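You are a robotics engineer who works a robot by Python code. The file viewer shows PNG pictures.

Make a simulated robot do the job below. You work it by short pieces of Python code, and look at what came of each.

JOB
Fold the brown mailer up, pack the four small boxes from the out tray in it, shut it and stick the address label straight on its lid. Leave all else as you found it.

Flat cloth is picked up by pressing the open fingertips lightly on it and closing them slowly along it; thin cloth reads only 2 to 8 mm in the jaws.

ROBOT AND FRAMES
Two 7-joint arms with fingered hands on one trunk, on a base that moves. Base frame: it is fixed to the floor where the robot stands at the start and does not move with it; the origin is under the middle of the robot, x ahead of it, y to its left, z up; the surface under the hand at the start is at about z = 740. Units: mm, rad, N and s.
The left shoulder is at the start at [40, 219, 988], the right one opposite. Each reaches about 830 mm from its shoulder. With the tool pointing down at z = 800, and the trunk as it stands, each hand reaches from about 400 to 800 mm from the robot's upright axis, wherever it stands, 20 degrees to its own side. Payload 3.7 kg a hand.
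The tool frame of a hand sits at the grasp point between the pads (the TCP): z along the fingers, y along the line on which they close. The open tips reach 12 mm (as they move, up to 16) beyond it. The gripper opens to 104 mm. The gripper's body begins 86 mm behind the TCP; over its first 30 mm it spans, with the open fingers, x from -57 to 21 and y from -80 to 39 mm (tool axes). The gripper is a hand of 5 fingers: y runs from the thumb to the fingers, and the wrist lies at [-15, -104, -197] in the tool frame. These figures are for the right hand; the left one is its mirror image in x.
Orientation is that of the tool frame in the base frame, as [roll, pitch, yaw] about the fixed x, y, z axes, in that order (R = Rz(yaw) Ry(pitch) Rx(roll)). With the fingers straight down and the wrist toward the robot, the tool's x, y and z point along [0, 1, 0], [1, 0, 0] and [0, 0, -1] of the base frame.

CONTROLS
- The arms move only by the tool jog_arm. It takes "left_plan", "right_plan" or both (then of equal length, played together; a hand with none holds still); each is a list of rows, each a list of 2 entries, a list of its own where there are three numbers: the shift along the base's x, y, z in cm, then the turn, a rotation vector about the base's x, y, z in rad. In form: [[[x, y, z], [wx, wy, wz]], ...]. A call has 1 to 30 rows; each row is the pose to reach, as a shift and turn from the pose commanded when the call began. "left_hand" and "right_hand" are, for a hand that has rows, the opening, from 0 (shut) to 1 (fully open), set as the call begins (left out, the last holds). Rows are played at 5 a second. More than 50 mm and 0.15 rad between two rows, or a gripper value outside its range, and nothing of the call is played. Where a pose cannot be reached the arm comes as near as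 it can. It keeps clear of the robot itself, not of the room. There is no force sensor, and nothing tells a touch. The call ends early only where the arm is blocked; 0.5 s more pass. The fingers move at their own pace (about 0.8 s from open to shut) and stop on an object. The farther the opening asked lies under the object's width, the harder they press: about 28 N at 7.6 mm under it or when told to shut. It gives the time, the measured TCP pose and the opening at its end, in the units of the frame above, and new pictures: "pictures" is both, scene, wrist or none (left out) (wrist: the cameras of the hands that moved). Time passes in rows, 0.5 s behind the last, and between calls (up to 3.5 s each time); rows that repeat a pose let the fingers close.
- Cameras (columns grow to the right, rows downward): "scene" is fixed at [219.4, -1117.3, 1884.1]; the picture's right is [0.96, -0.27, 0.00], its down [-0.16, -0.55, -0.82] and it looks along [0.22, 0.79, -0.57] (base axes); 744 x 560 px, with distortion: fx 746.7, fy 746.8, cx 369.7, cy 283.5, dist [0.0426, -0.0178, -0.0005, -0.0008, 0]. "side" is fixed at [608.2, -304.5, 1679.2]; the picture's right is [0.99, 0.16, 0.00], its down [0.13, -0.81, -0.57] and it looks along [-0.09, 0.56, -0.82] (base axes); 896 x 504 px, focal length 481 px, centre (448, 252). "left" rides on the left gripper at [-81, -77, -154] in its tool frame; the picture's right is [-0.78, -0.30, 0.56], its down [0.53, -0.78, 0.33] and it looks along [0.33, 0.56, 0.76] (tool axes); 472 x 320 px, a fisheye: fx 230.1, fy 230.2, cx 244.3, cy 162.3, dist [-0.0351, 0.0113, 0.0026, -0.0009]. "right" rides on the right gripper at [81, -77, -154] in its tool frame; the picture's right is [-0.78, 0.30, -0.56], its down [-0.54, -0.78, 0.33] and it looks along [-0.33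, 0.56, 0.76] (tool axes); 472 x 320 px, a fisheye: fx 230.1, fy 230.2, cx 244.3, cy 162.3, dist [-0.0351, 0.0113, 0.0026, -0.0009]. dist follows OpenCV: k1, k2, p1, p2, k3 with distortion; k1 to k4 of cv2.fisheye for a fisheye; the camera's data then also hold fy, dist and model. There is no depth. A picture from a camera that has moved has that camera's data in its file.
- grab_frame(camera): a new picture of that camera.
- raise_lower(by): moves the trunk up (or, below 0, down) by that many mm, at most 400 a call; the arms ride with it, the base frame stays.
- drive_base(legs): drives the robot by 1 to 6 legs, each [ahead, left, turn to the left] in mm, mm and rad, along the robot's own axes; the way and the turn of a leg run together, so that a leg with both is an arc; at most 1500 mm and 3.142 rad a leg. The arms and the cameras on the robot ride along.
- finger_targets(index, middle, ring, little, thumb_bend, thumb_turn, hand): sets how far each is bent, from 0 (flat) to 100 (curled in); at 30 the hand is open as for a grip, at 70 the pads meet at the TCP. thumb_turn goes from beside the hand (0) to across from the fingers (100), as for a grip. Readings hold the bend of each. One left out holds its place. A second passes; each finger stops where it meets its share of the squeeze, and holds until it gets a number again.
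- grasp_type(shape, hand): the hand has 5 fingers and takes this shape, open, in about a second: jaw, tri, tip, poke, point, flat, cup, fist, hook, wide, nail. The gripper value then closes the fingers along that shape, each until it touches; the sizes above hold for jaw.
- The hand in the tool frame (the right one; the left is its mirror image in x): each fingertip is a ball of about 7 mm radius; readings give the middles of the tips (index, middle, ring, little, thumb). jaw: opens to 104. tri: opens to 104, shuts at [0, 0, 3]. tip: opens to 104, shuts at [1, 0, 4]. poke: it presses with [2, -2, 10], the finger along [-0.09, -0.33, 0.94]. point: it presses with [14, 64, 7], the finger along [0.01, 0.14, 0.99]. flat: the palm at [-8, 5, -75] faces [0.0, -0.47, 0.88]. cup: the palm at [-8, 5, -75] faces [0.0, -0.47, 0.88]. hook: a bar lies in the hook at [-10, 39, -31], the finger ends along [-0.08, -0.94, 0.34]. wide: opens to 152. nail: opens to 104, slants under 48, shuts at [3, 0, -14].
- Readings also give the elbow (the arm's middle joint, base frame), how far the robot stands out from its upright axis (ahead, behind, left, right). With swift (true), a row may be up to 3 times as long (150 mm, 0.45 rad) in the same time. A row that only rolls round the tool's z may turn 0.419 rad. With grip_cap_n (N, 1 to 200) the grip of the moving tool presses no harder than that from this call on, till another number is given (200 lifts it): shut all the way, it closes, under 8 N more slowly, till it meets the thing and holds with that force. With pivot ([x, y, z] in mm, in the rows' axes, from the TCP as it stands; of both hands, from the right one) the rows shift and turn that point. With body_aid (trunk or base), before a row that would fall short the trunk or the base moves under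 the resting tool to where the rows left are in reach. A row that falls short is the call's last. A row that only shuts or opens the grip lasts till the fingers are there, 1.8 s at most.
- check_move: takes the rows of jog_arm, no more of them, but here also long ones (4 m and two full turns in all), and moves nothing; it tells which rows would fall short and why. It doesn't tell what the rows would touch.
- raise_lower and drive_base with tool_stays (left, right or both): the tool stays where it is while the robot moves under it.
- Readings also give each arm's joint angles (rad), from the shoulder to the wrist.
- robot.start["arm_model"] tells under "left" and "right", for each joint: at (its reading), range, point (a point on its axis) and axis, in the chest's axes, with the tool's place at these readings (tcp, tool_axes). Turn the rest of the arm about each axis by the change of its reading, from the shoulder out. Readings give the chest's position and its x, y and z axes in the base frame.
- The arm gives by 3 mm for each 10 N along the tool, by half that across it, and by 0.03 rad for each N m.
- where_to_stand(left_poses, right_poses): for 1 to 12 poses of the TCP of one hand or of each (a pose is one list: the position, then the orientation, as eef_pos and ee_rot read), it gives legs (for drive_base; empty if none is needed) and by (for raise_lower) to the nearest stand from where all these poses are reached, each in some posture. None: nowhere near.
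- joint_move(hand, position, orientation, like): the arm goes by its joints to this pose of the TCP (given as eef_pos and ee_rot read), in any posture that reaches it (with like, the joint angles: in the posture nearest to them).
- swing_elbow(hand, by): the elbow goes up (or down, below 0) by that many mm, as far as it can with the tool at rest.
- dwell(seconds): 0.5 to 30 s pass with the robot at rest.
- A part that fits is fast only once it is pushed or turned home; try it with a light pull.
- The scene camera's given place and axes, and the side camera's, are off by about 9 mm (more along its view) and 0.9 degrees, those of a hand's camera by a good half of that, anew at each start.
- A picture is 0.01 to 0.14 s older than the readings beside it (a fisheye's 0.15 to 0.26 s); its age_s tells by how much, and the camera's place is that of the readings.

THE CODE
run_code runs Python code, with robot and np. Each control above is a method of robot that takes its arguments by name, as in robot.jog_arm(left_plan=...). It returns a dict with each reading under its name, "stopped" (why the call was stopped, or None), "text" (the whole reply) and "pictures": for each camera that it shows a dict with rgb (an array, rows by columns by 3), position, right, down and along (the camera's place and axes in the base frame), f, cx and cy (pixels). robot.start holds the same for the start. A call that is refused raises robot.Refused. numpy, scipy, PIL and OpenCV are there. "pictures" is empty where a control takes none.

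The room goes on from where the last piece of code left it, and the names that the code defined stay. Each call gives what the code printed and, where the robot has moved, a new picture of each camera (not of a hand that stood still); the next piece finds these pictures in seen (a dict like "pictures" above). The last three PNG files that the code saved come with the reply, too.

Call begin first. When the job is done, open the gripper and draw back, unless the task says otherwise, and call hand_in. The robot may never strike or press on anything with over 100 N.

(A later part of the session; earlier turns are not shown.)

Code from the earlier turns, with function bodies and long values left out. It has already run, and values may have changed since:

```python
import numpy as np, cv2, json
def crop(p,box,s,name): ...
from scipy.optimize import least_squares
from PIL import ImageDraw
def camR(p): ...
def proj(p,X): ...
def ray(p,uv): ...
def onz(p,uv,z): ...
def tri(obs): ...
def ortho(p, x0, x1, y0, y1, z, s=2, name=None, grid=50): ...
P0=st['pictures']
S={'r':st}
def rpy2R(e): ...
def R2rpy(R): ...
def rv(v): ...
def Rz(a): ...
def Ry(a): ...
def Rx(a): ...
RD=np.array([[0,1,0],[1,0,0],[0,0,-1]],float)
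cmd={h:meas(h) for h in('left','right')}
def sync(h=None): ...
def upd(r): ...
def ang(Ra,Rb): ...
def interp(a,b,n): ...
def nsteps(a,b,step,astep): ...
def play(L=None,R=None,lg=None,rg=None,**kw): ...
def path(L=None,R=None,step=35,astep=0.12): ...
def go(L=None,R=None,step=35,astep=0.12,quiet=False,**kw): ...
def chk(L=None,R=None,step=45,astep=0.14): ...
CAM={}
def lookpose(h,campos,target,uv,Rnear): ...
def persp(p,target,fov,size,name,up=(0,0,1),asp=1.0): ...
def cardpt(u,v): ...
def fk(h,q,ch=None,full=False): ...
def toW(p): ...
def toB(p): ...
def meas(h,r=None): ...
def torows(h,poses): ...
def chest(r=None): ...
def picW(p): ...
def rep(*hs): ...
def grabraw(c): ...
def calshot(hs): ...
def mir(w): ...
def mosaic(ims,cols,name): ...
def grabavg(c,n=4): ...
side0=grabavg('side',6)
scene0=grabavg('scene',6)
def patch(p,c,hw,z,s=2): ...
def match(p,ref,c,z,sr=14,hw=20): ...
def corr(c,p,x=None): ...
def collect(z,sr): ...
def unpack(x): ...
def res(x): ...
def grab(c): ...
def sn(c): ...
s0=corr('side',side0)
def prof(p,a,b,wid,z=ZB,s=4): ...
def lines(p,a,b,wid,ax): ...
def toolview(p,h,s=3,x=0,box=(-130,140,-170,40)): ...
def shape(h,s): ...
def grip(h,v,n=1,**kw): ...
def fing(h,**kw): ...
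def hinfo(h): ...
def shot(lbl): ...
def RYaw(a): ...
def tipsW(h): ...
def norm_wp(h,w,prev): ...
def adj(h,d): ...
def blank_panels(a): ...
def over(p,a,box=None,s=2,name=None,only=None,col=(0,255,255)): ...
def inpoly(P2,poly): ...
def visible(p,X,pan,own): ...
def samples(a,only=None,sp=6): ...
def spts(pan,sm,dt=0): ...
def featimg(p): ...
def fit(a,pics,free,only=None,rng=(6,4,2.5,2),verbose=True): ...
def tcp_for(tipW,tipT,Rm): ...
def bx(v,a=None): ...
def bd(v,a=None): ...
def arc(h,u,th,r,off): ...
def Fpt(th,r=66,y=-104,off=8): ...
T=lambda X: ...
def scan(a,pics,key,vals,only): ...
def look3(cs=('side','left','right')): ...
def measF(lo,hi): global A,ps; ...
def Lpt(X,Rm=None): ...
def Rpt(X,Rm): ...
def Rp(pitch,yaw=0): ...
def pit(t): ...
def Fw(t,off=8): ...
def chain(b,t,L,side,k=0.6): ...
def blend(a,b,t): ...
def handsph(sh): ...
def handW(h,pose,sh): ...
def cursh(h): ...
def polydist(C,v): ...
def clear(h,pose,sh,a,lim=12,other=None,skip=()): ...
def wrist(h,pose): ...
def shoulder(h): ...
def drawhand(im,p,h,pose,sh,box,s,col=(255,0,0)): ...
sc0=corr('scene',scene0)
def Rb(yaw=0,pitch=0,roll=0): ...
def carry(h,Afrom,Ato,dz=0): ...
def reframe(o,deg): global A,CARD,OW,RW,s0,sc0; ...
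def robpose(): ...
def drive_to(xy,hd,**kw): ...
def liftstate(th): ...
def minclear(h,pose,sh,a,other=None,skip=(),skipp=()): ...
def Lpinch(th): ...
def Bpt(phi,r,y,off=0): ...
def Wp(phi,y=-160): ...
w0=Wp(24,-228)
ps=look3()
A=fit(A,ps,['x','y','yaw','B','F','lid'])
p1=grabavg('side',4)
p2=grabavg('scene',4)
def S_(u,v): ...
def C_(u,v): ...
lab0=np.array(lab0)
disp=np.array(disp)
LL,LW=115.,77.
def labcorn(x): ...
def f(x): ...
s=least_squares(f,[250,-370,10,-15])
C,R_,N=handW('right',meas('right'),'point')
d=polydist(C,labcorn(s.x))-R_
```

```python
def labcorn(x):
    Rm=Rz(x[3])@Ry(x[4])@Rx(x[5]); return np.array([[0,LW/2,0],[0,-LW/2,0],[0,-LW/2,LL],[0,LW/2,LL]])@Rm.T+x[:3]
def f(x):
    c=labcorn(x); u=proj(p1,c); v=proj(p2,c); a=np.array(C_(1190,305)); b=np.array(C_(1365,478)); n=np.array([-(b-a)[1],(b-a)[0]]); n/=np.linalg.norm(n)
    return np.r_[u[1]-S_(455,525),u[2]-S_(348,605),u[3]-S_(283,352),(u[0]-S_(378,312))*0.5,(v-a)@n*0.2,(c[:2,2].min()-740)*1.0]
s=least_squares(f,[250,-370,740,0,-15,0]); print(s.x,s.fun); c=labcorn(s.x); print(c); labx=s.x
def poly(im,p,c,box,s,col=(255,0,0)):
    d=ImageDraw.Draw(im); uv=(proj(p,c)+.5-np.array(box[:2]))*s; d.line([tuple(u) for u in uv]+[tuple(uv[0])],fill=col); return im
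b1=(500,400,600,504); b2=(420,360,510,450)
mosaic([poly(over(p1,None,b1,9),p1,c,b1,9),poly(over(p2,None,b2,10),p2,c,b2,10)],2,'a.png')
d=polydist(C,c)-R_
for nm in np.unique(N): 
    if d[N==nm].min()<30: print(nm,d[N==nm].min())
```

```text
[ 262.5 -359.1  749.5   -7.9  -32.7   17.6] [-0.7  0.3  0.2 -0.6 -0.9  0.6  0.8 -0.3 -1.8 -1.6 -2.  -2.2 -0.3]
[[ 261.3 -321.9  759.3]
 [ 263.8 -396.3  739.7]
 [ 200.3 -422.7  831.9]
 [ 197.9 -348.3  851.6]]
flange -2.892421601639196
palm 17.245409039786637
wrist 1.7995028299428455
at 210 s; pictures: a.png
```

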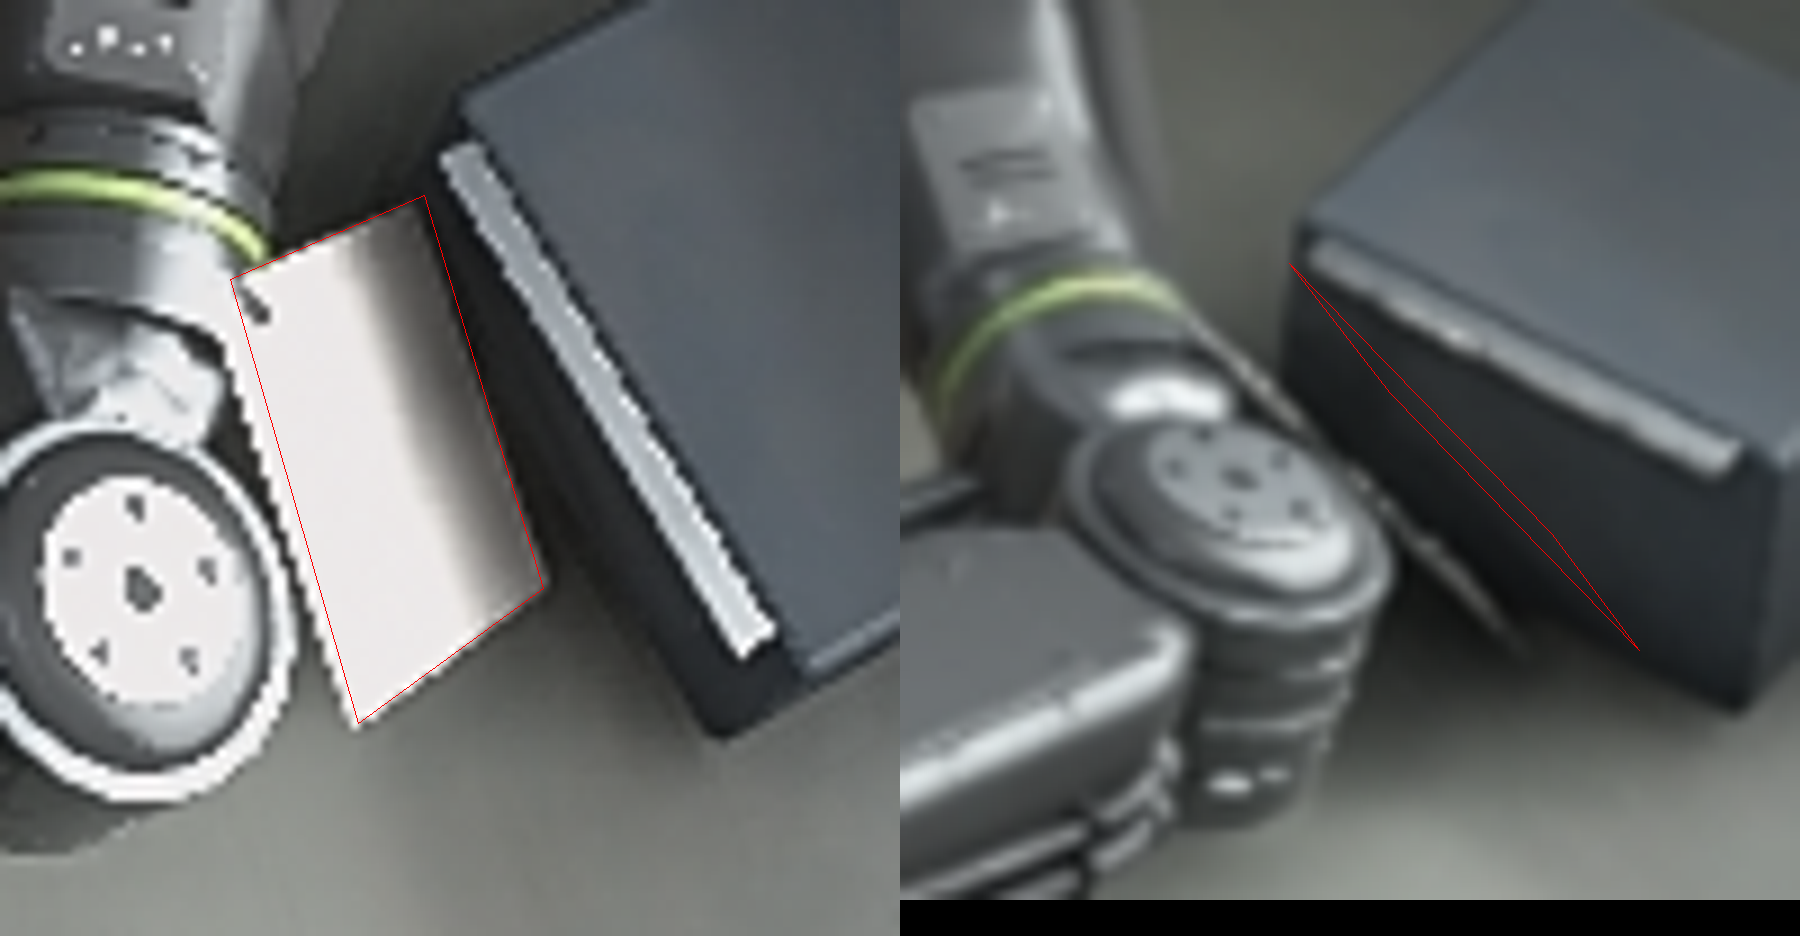

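```python
for a,b in[((455,525),(1365,478)),((283,352),(1190,305)),((348,605),(1290,405))]: print(tri([(p1,S_(*a)),(p2,C_(*b))]))
def lookposeW(h,campos,target,uv,Rnear):
    c=dict(P0[h]); c['right'],c['down'],c['along']=np.eye(3); dt=CAM[h][1]@ray(c,uv)[0]
    campos=np.array(campos,float); dw=np.array(target,float)-campos; dw/=np.linalg.norm(dw); a=Rnear@dt
    ax=np.cross(a,dw); Rm=rv(ax/np.linalg.norm(ax)*np.arccos(a@dw))@Rnear
    return campos-Rm@CAM[h][0],Rm
lp=lookposeW('left',(150,-230,1130),(235,-370,790),(330,110),RYaw(-40))
print(lp[0],np.degrees(R2rpy(lp[1])),wrist('left',lp),np.linalg.norm(wrist('left',lp)-shoulder('left')),clear('left',lp,'jaw1',A,60,(meas('right'),'point')))
r=chk(L=[(cmd['left'][0]+[40,0,110],cmd['left'][1]),lp])
```

```text
(array([ 258.2, -387. ,  733.5]), [array([-6. , -3.6]), array([5.6, 0.2])])
(array([ 197.1, -334.6,  827.7]), [array([-5.7, -3.7]), array([5.4, 0.6])])
(array([ 186.2, -412.3,  838.3]), [array([-9.7, -6. ]), array([8.7, 0.3])])
[ 237.  -206.4  962.9] [-169.8    1.6   47.9] [ 201.  -145.5 1174.6] 662.5483861338879 []
left hand would fall short: row 2 (row 2: joint 2 at its end (1 is at the shoulder); short by 46.0 mm and 0.122 rad; no clear posture reaches the last pose from here; it does with the base 71.0 mm ahead and -71.0 to the left; it does with the tool turned by [-0.175, -0.489, 0.017] rad about the base axes; with body_aid the robot looks for a place from which the rows are in reach)
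left fingertips at the last pose, as now bent (base frame): [[713.0, 49.0, 954.0], [718.0, 66.0, 953.0], [726.0, 80.0, 956.0], [735.0, 94.0, 968.0], [649.0, 80.0, 967.0]]
at 210 s; pictures: scene, side
```

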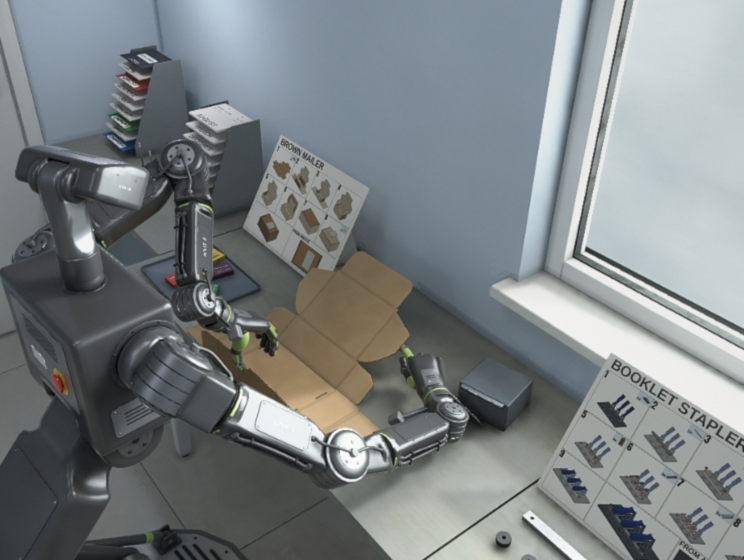

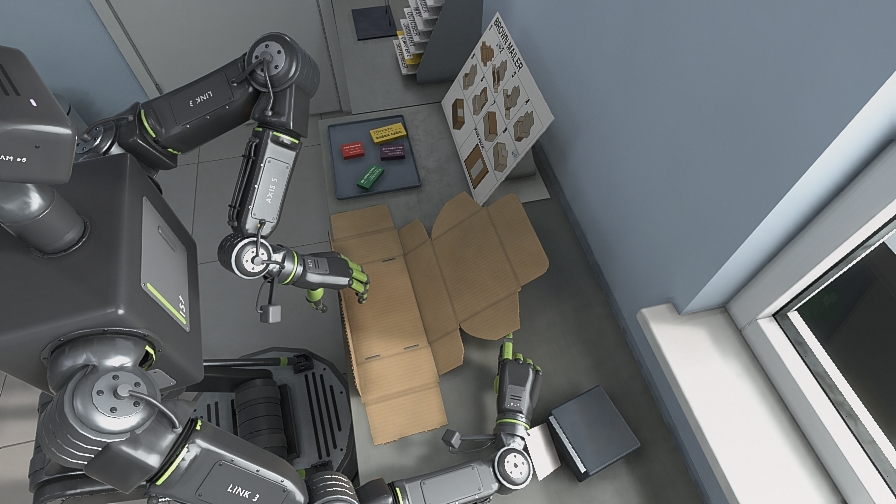

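```python
p1=corr('side',p1); p2=corr('scene',p2)
def grabm(c,n=4): return corr(c,grabavg(c,n))
for a,b in[((455,525),(1365,478)),((283,352),(1190,305))]: print(tri([(p1,S_(*a)),(p2,C_(*b))]))
s=least_squares(f,[250,-370,740,0,-15,0]); print(s.x,s.fun); c=labcorn(s.x); print(c); labx=s.x
mosaic([poly(over(p1,None,b1,9),p1,c,b1,9),poly(over(p2,None,b2,10),p2,c,b2,10)],2,'a.png')
d=polydist(C,c)-R_
for nm in np.unique(N): 
    if d[N==nm].min()<30: print(nm,d[N==nm].min())
```

```text
(array([ 262. , -395.3,  745.6]), [array([-1. , -0.6]), array([1., 0.])])
(array([ 200.6, -342.8,  838.4]), [array([-1. , -0.7]), array([1. , 0.1])])
[ 262.9 -359.   749.7   -8.3  -32.9   17.6] [-0.5  0.3  0.4 -0.5 -0.5  0.5  1.  -0.4 -0.3  0.  -0.4 -0.7 -0. ]
[[ 262.  -321.8  759.5]
 [ 263.9 -396.2  740. ]
 [ 199.9 -422.   832. ]
 [ 198.  -347.5  851.5]]
flange -2.8793122577393646
palm 16.949308365187058
wrist 1.560439315773266
at 210 s; pictures: a.png
```

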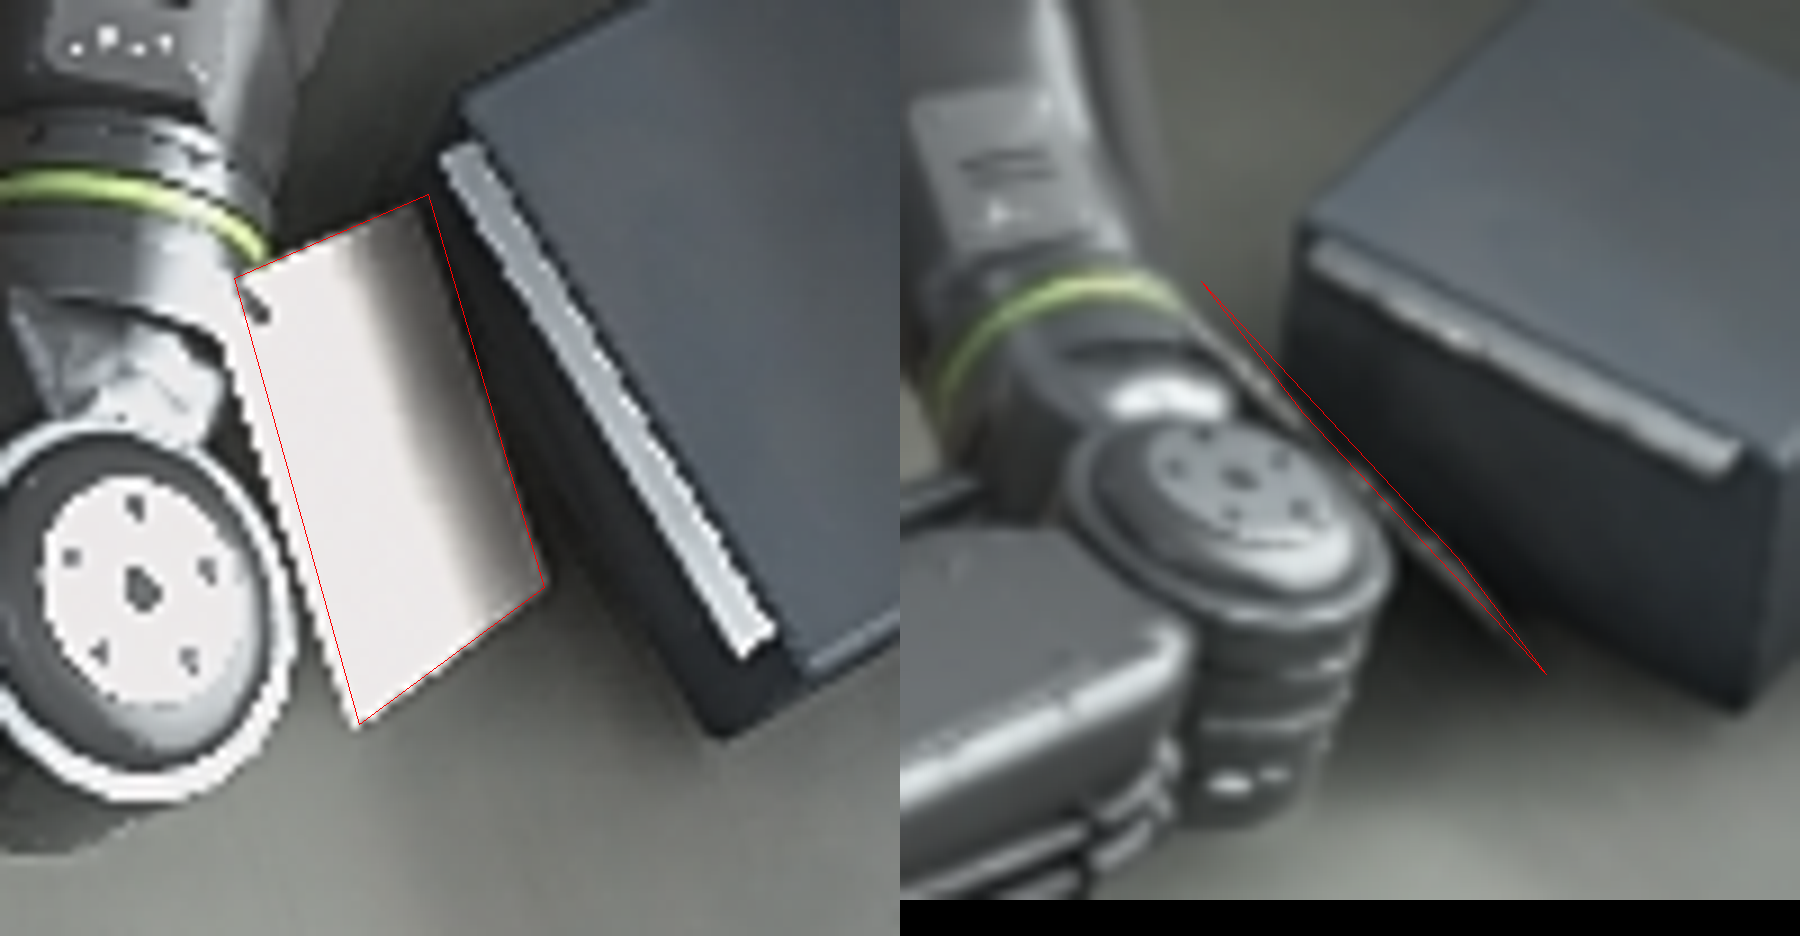

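```python
def labshow(x=None,name='a.png'):
    global p1,p2
    p1=grabm('side',3); p2=grabm('scene',3); b1=(490,385,610,504); b2=(415,345,515,445)
    i1,i2=over(p1,None,b1,7),over(p2,None,b2,8)
    if x is not None: poly(i1,p1,labcorn(x),b1,7); poly(i2,p2,labcorn(x),b2,8)
    mosaic([i1,i2],2,name)
go(R=[cmd['right'][0]+[14,2,-3]],step=3)
labshow(labx)
```

```text
right pos [ 241.2 -185.5  759.6] err [-2.2  3.3 -0.2] rerr [ 0.1 -0.2  0.1] w 0.0 q [0.79, 0.49, -0.65, 0.63, 2.43, -1.11, -1.86] elb [-111. -385.  917.]
at 211 s; pictures: scene, right, side, a.png
```

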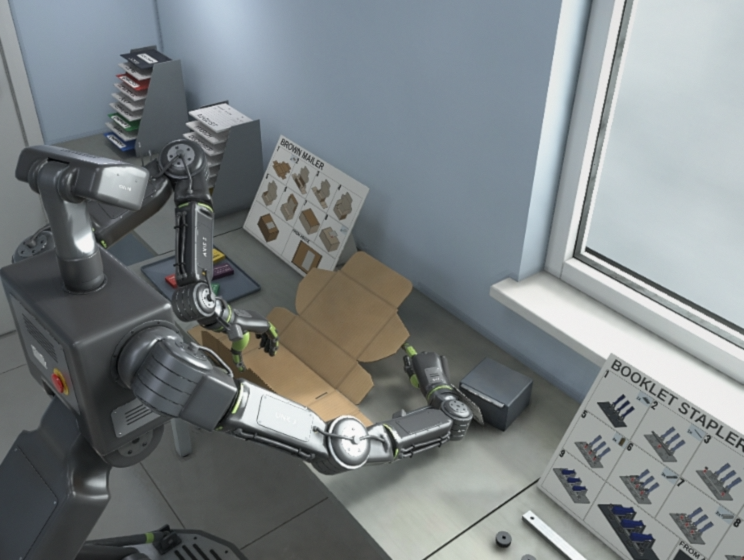

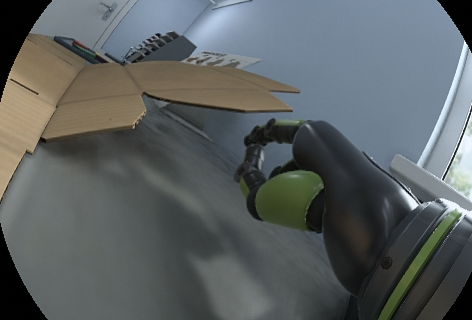

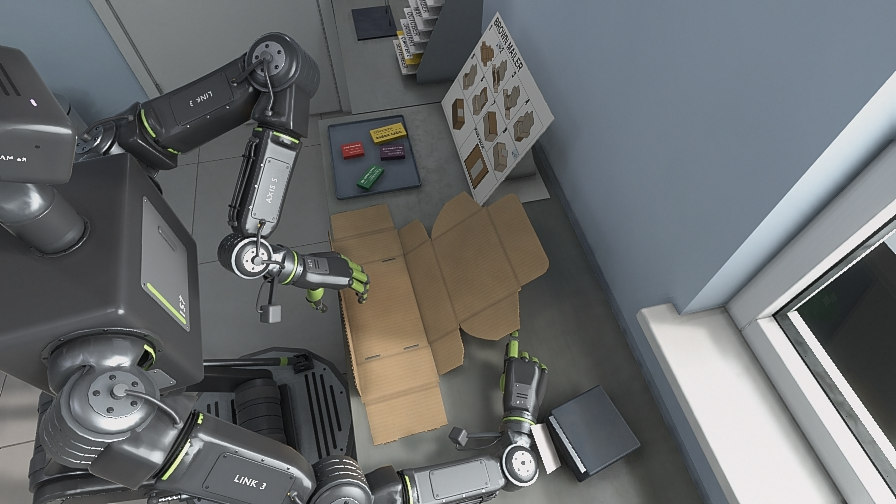

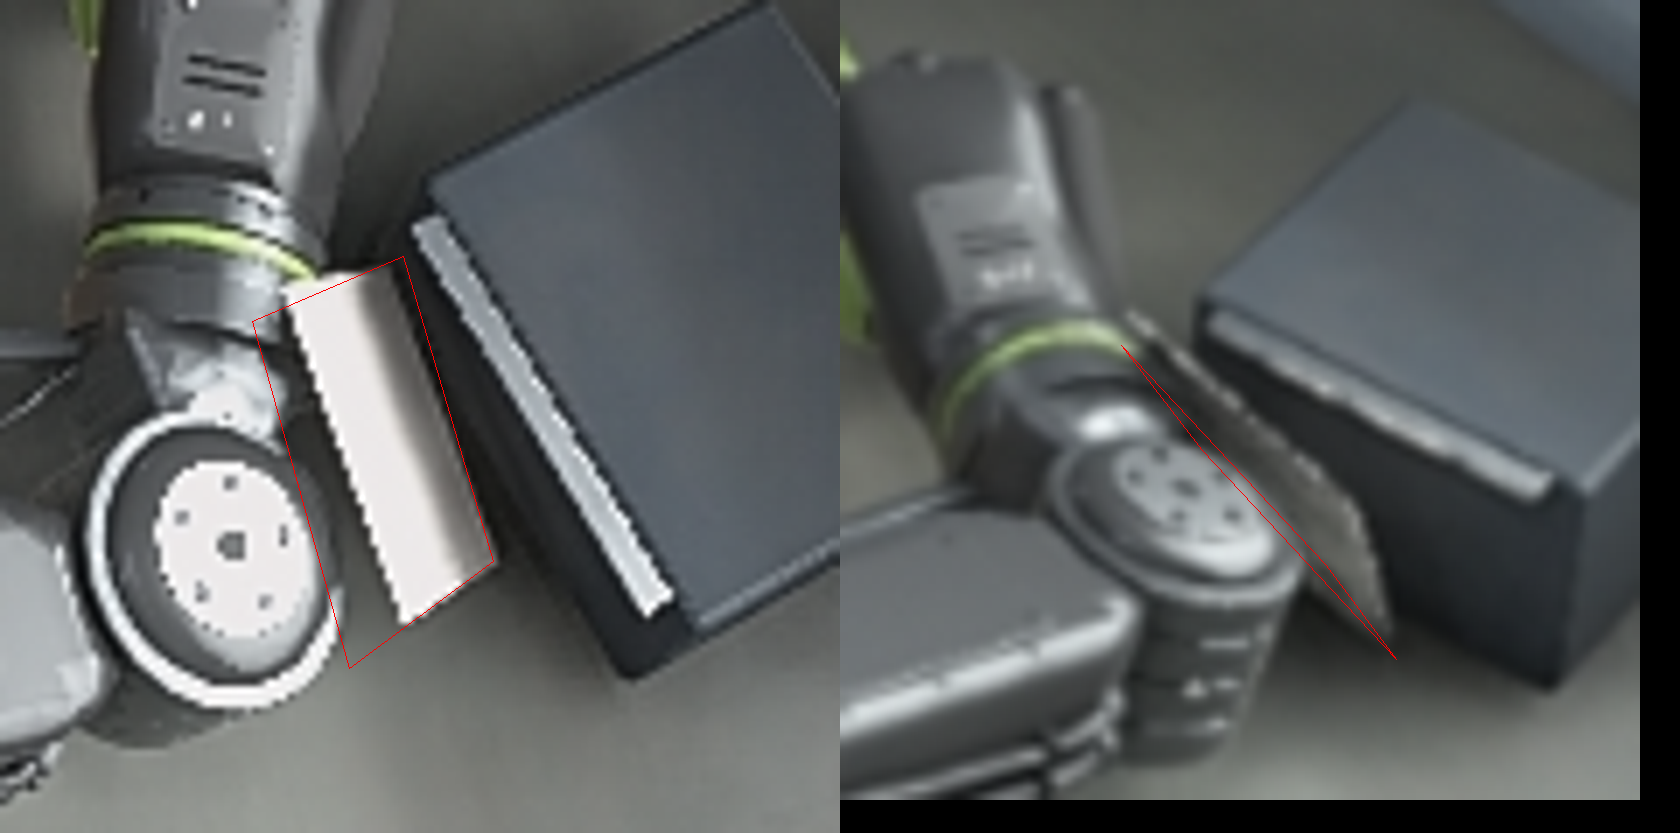

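```python
def S2(u,v): return (490+u/7-0.5,385+v/7-0.5)
def C2(u,v): return (415+(u-840)/8-0.5,345+v/8-0.5)
def labfit(x0,picks):
    def f(x):
        c=labcorn(x); return np.concatenate([(proj(p,c[i])[0]-uv)*w for p,i,uv,w in picks]+[[min(0,c[:,2].min()-740)]])
    s=least_squares(f,x0); print(s.x,s.fun); print(labcorn(s.x)); return s.x
labx=labfit(labx,[(p1,1,S2(494,560),1),(p1,2,S2(402,625),1),(p1,3,S2(283,287),1),(p1,0,S2(395,262),0.4),(p2,1,C2(1392,645),0.7),(p2,2,C2(1357,500),1),(p2,3,C2(1130,310),1)])
C,R_,N=handW('right',meas('right'),'point'); d=polydist(C,labcorn(labx))-R_
for nm in np.unique(N): 
    if d[N==nm].min()<30: print(nm,d[N==nm].min(),C[N==nm][d[N==nm].argmin()])
labshow(labx)
```

```text
[ 260.8 -358.2  749.3   -0.4  -27.1   11.1] [ 0.2 -0.2  0.2  0.3 -0.3 -0.2 -0.6 -0.2  0.5  0.6 -0.3  0.2  0.2 -0.5  0. ]
[[ 257.7 -320.4  755.9]
 [ 263.9 -396.   742.7]
 [ 212.4 -417.7  843.2]
 [ 206.2 -342.1  856.4]]
flange -7.131138793572347 [ 221.6 -334.2  822.5]
palm 12.693651922510838 [ 217.6 -299.6  807.9]
wrist 6.155294243152589 [ 166.9 -389.   813.6]
at 211 s; pictures: a.png
```

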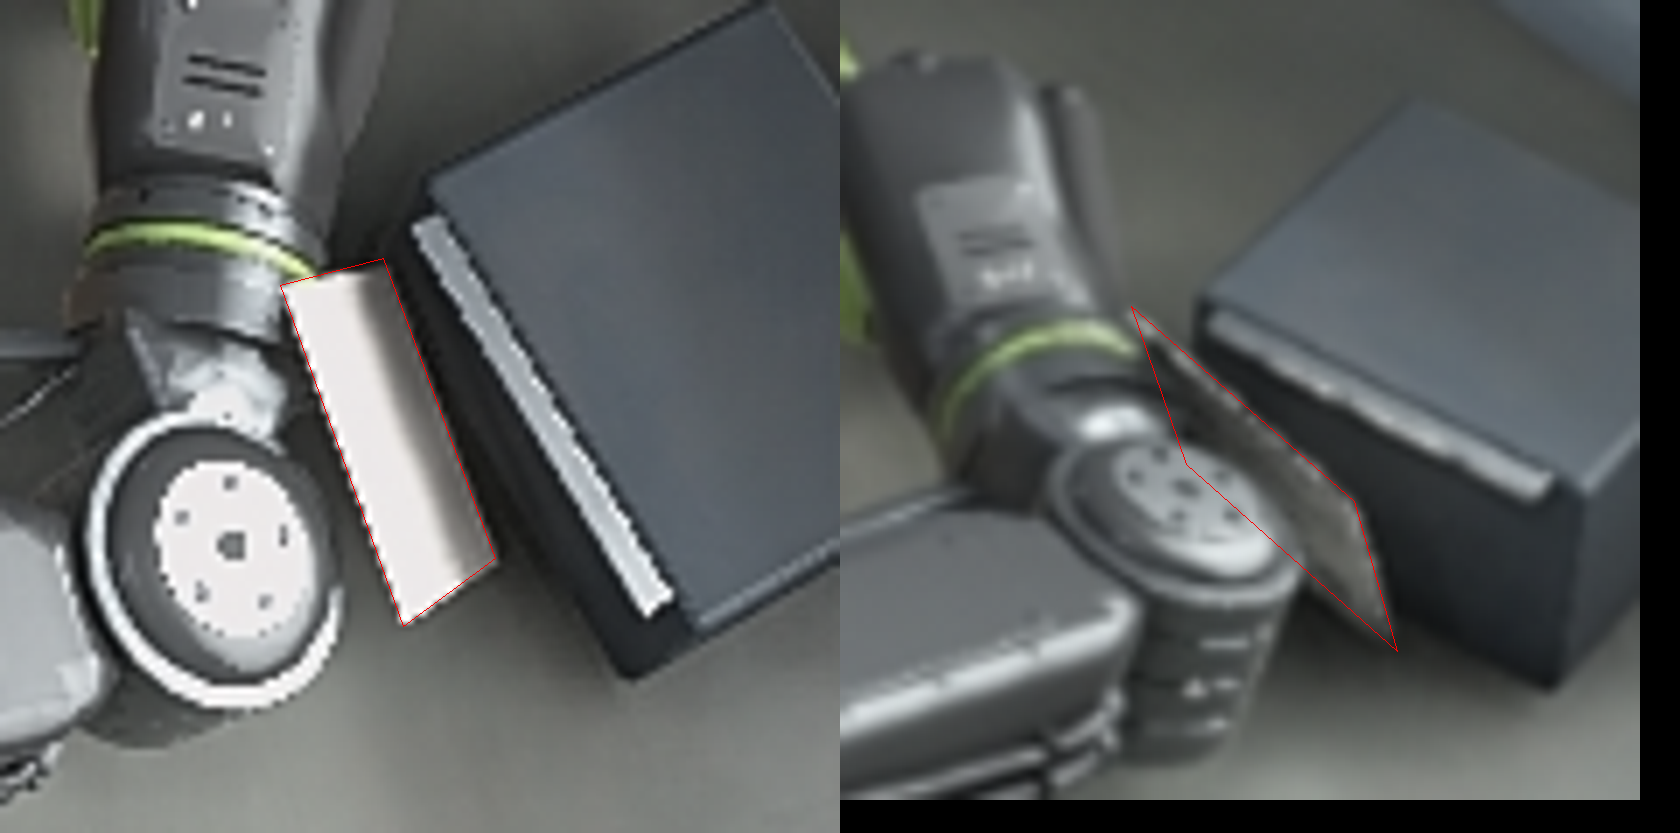

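```python
go(L=[cmd['left'][0]+[0,0,90],((-70,170,1030),RYaw(-10))])
keep=cmd['right']; pr=meas('right')[0]
upd(robot.drive_base(legs=[[60,0,0]],tool_stays='right')); sync('left'); print(robpose(),meas('right')[0]-pr); rep('right')
labshow(labx,'a.png')
```

```text
left pos [ -71.9  171.6 1032.1] err [-1.9  1.6  2.1] rerr [-0.5  0.1  0.1] w 55.8 q [2.32, 1.19, -1.8, 2.45, 1.56, -1.3, 1.03] elb [-307.  467. 1192.]
(array([-338.3,  -50.2]), np.float64(5.631157284331845)) [-1.5 -0.7  2. ]
right pos [ 239.4 -186.   761.6] err [-4.   2.8  1.8] rerr [-0.1 -0.2  0.2] w 0.0 q [0.53, 0.66, -0.59, 1.08, 2.44, -0.95, -1.77] elb [-114. -431.  890.]
at 216 s; pictures: scene, left, side, a.png
```

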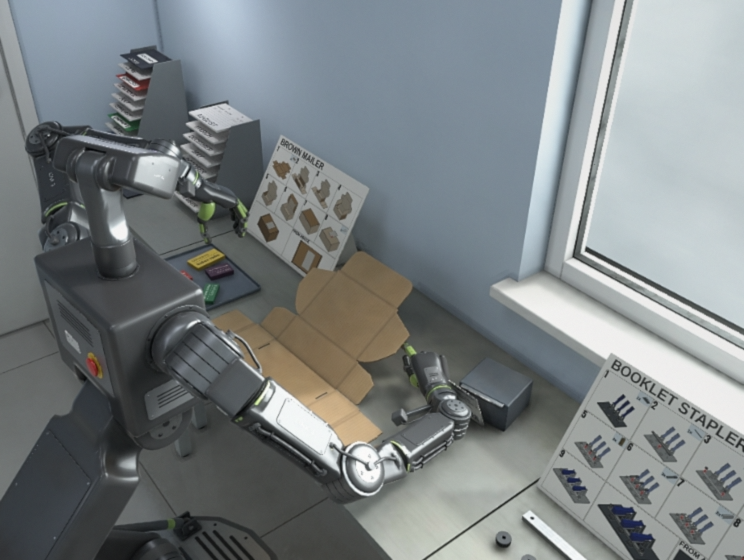

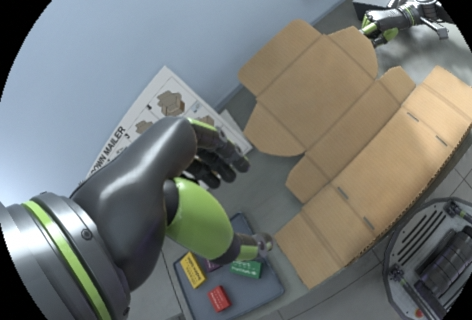

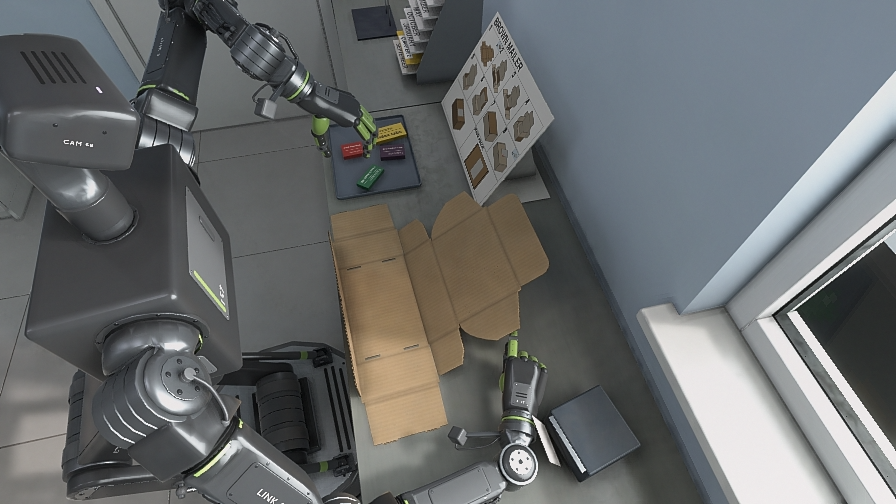

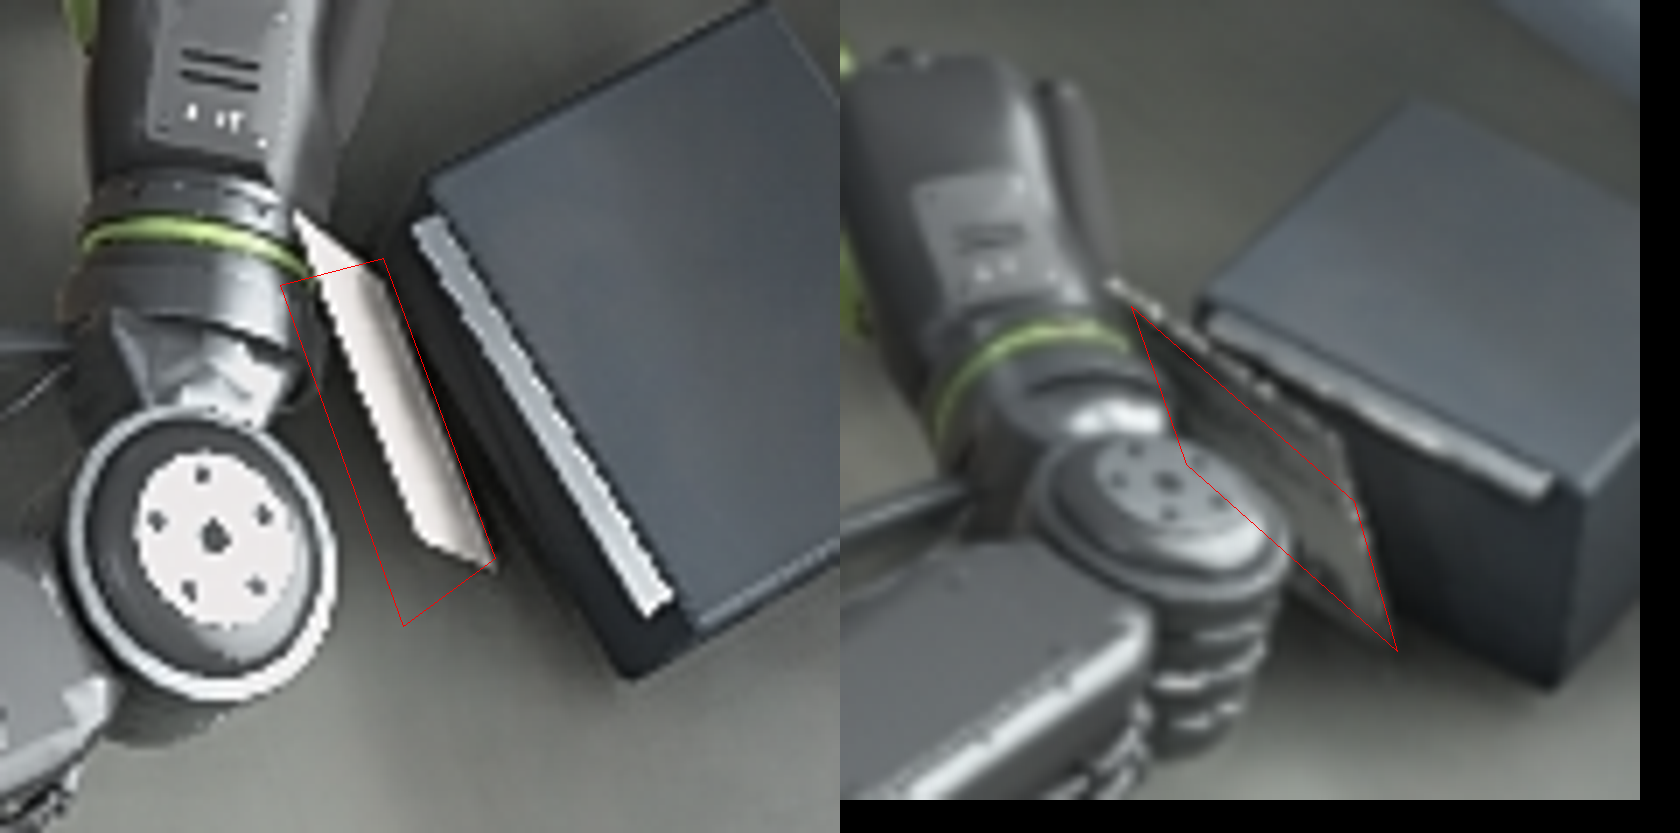

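```python
for leg in([32,-3,-0.21],[32,0,-0.21]):
    upd(robot.drive_base(legs=[leg],tool_stays='right')); sync('left'); print(robpose(),meas('right')[0]-pr); rep()
    labshow(labx,'a.png' if leg[1] else 'b.png')
print(shoulder('left'),shoulder('right'))
```

```text
(array([-311.6,  -46.9]), np.float64(-6.515547972441604)) [-0.6 -1.6  0.6]
left pos [  58.9  101.1 1032.5] err [0. 0. 0.] rerr [0. 0. 0.] w 55.8 q [2.32, 1.19, -1.8, 2.45, 1.56, -1.3, 1.04] elb [-109.  438. 1193.]
right pos [ 240.2 -186.8  760.2] err [-3.2  2.   0.4] rerr [-0.2 -0.  -0. ] w 0.0 q [0.66, 0.46, -0.72, 1.01, 2.33, -0.99, -1.74] elb [-119. -421.  886.]
(array([-275.9,  -56.4]), np.float64(-18.375774331649648)) [ 0.6 -3.1  0.2]
left pos [ 115.    15.1 1031.1] err [0. 0. 0.] rerr [0. 0. 0.] w 55.8 q [2.32, 1.19, -1.8, 2.45, 1.56, -1.3, 1.04] elb [  21.  376. 1194.]
right pos [ 241.4 -188.4  759.8] err [-2.   0.4  0. ] rerr [-0.3 -0.1 -0. ] w 0.0 q [0.74, 0.26, -0.83, 0.92, 2.26, -1.03, -1.74] elb [-122. -409.  889.]
[-167.7  138.  1104.5] [-306.5 -277.4 1105. ]
at 220 s; pictures: scene, left, side, a.png, b.png
```

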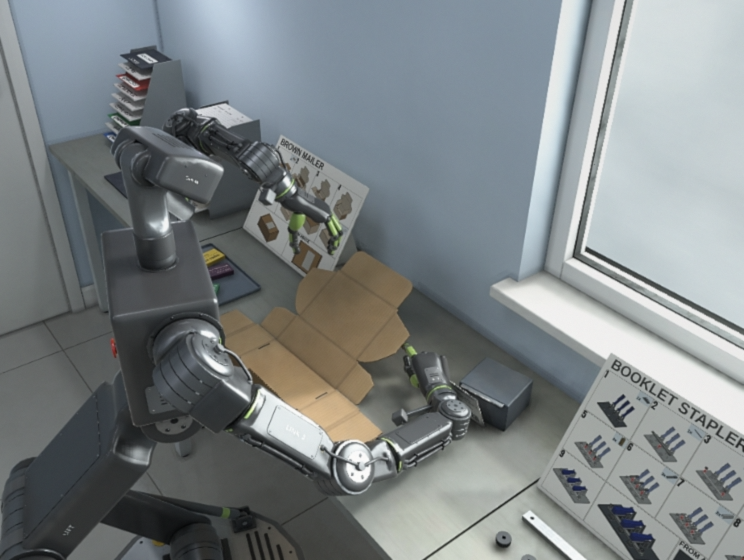

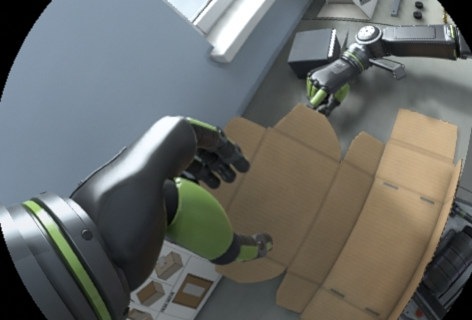

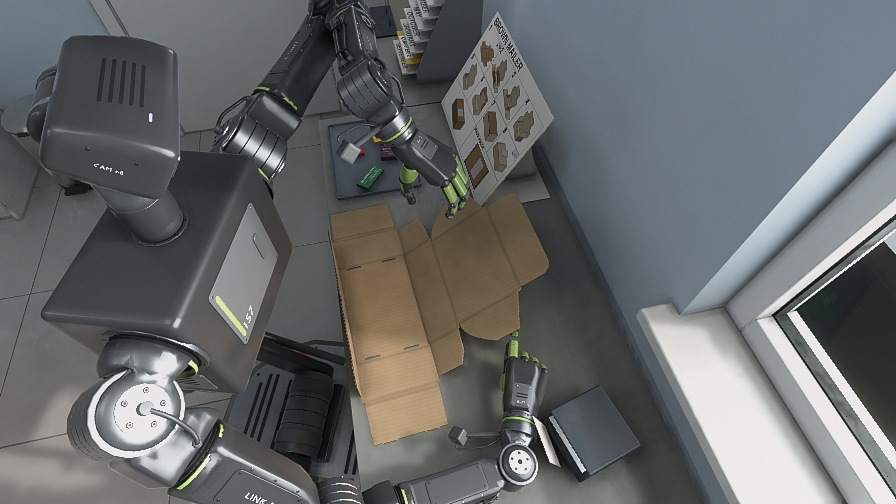

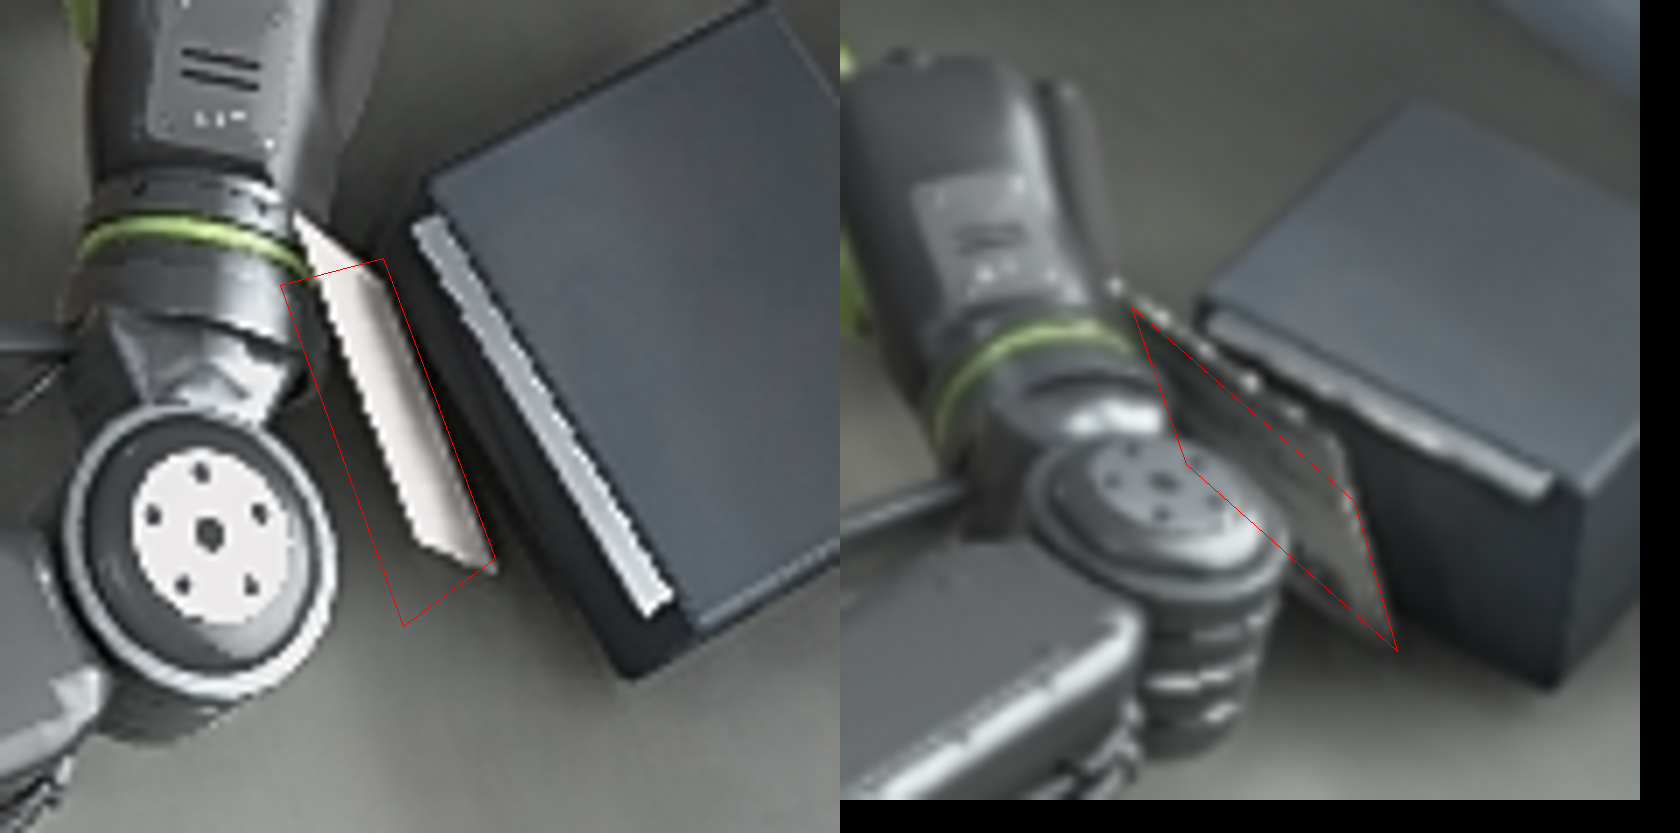

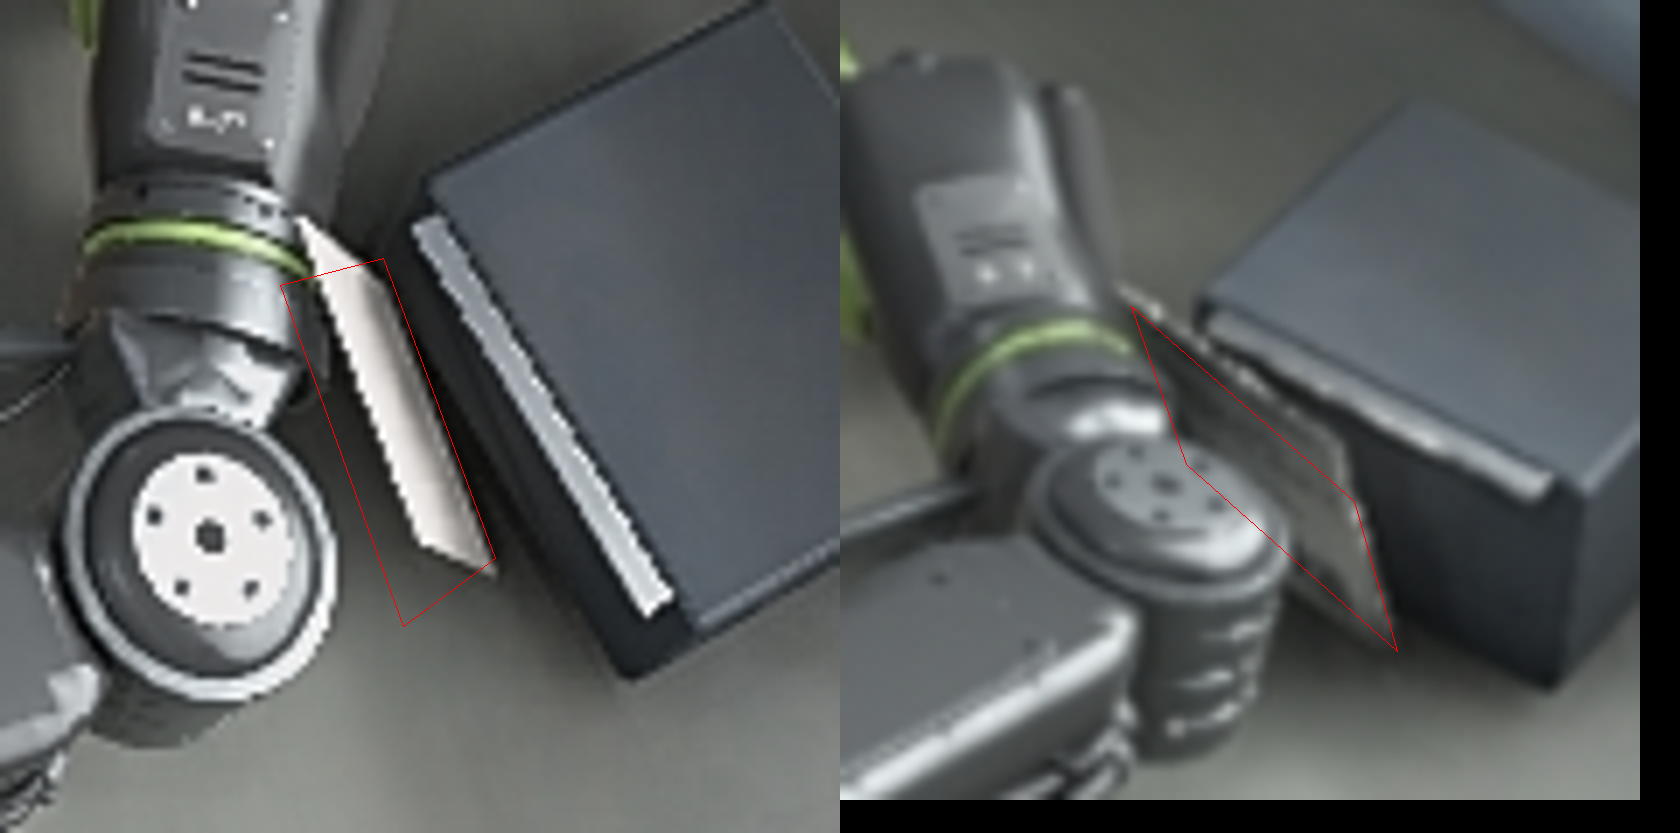

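```python
labx=labfit(labx,[(p1,1,S2(497,575),1),(p1,2,S2(420,543),1),(p1,3,S2(298,213),1),(p2,1,C2(1392,648),0.5),(p2,2,C2(1340,440),1),(p2,3,C2(1116,284),1)])
DO=np.array([259.6,-316.9,0]); DX=np.array([0.974,0.226,0]); DY=np.array([-0.226,0.974,0])
def dispdist(C):
    q=np.c_[(C-DO)@DX,(C-DO)@DY,C[:,2]]
    def bxd(lo,hi): return np.linalg.norm(np.maximum(np.maximum(np.array(lo)-q,q-np.array(hi)),0),axis=1)
    return np.minimum(bxd([0,-119,700],[108,1,815]),bxd([-10,-109,809],[0,-7,815]))
def cyldist(C,c,ax,r,hl):
    q=C-c; a=q@ax; rr=np.linalg.norm(q-a[:,None]*ax,axis=1); return np.hypot(np.maximum(np.abs(a)-hl,0),np.maximum(rr-r,0))
_,_,jp,ja=fk('right',S['r']['right_joint angles'],full=True); print(jp[5],ja[5],jp[6],ja[6])
def rightbody(C,d):
    pose=(meas('right')[0]+d,meas('right')[1]); w=wrist('right',pose); ax=pose[1]@np.array([0,.6,.8])
    return np.minimum(cyldist(C,w,ja[5],35,37),cyldist(C,w+ax*58,ax,35,26))
def labpinch(x,v,depth,dp=0,roll=0):
    Rl=Rz(x[3])@Ry(x[4])@Rx(x[5]); Rm=Rl@Ry(dp)@Rx(roll)@RD
    return (x[:3]+Rl@np.array([0,v,LL-depth])-Rm@np.array([0,0,3.5]),Rm)
for d,lean in[((0,0,0),labx[4]),((9,1,-22),labx[4]),((16,3,-22),-16)]:
    x=labx.copy(); x[4]=lean; pose=(meas('right')[0]+d,meas('right')[1]); C,R_,N=handW('right',pose,'point'); dd=dispdist(C)-R_
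    print(d,'disp',N[dd.argmin()],dd.min().round(),'lowest',N[(C[:,2]-R_).argmin()],(C[:,2]-R_).min().round())
    for v in(-25,-10,10,25):
      for roll in(0,-25):
        lp=labpinch(x,v,10,0,roll); C,R_,N=handW('left',lp,blend('tip1','tip0',0.88)); e=rightbody(C,np.array(d))-R_; dd=dispdist(C)-R_
        print('   v',v,'roll',roll,N[e.argmin()],e.min().round(),'disp',dd.min().round(),'reach',np.linalg.norm(wrist('left',lp)-shoulder('left')).round())
```

```text
[ 261.6 -360.5  740.3    3.1  -21.6    0.5] [ 0.  -0.3  0.1 -0.  -0.2  0.3  0.8  1.1 -0.2  0.  -0.1 -0.6 -0. ]
[[ 259.4 -322.1  740.6]
 [ 263.8 -398.9  740. ]
 [ 221.5 -402.2  846.9]
 [ 217.1 -325.3  847.5]]
[ 165.6 -391.   817.3] [-0.2 -0.  -1. ] [ 188.  -341.   812.5] [ 0.4  0.9 -0.1]
(0, 0, 0) disp flange 18.0 lowest wrist 767.0
   v -25 roll 0 th3 -8.0 disp 33.0 reach 579.0
   v -25 roll -25 th3 -8.0 disp 33.0 reach 513.0
   v -10 roll 0 th3 -7.0 disp 31.0 reach 566.0
   v -10 roll -25 th3 -6.0 disp 31.0 reach 500.0
   v 10 roll 0 th3 -8.0 disp 29.0 reach 547.0
   v 10 roll -25 th3 -8.0 disp 29.0 reach 482.0
   v 25 roll 0 th3 -8.0 disp 27.0 reach 534.0
   v 25 roll -25 th3 -8.0 disp 28.0 reach 469.0
(9, 1, -22) disp flange 12.0 lowest wrist 745.0
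   v -25 roll 0 th3 2.0 disp 33.0 reach 579.0
   v -25 roll -25 th3 2.0 disp 33.0 reach 513.0
   v -10 roll 0 th3 2.0 disp 31.0 reach 566.0
   v -10 roll -25 th3 2.0 disp 31.0 reach 500.0
   v 10 roll 0 th3 5.0 disp 29.0 reach 547.0
   v 10 roll -25 th3 5.0 disp 29.0 reach 482.0
   v 25 roll 0 th3 5.0 disp 27.0 reach 534.0
   v 25 roll -25 th3 5.0 disp 28.0 reach 469.0
(16, 3, -22) disp flange 5.0 lowest wrist 745.0
   v -25 roll 0 th3 7.0 disp 28.0 reach 585.0
   v -25 roll -25 th3 7.0 disp 28.0 reach 517.0
   v -10 roll 0 th3 7.0 disp 26.0 reach 571.0
   v -10 roll -25 th3 7.0 disp 27.0 reach 504.0
   v 10 roll 0 th3 10.0 disp 25.0 reach 553.0
   v 10 roll -25 th3 10.0 disp 26.0 reach 487.0
   v 25 roll 0 th3 10.0 disp 24.0 reach 539.0
   v 25 roll -25 th3 10.0 disp 25.0 reach 475.0
at 220 s; pictures: none, as the robot has not moved
```

```python
cmd['right']=(np.array([241.0,-187.5,760.0]),cmd['right'][1])
go(R=[cmd['right'][0]+[6,1,-6],cmd['right'][0]+[13,2,-25]],step=3)
shape('left','tip'); grip('left',0.2,3); hinfo('left')
x=labx.copy(); x[4]=-18; lp=labpinch(x,12,-60,6,-15)
r=chk(L=[((170,-200,1000),lp[1]),lp,labpinch(x,12,10,6,-15)])
go(L=[((170,-200,1000),lp[1]),lp],step=25)
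labshow(x); over(grab('left'),None,None,2.5,'b.png')
```

```text
right pos [ 251.4 -187.1  733.9] err [-2.6 -1.6 -1.1] rerr [-0.3 -0.1 -0. ] w 0.0 q [0.78, 0.16, -0.8, 0.68, 2.27, -1.12, -1.86] elb [ -97. -384.  891.]
left tip w 22.4 bend [61.0, 93.0, 95.0, 96.0, 62.0, 100.0] tips [[0.4, 18.0, 2.8], [9.7, -4.1, -47.3], [24.7, -7.0, -55.8], [36.9, -8.1, -61.5], [0.4, -18.1, 2.6]]
every row is in reach
left fingertips at the last pose, as now bent (base frame): [[747.0, -65.0, 844.0], [709.0, -59.0, 886.0], [698.0, -45.0, 890.0], [691.0, -34.0, 892.0], [715.0, -80.0, 838.0]]
left pos [ 205.6 -355.1  912.5] err [-0.6 -3.1  2.4] rerr [-0.1  0.  -0.1] w 22.4 q [1.71, -0.12, -1.83, 1.41, 0.86, -1.44, 2.1] elb [ 105.  -14. 1142.]
at 231 s; pictures: scene, right, left, side, a.png, b.png
```

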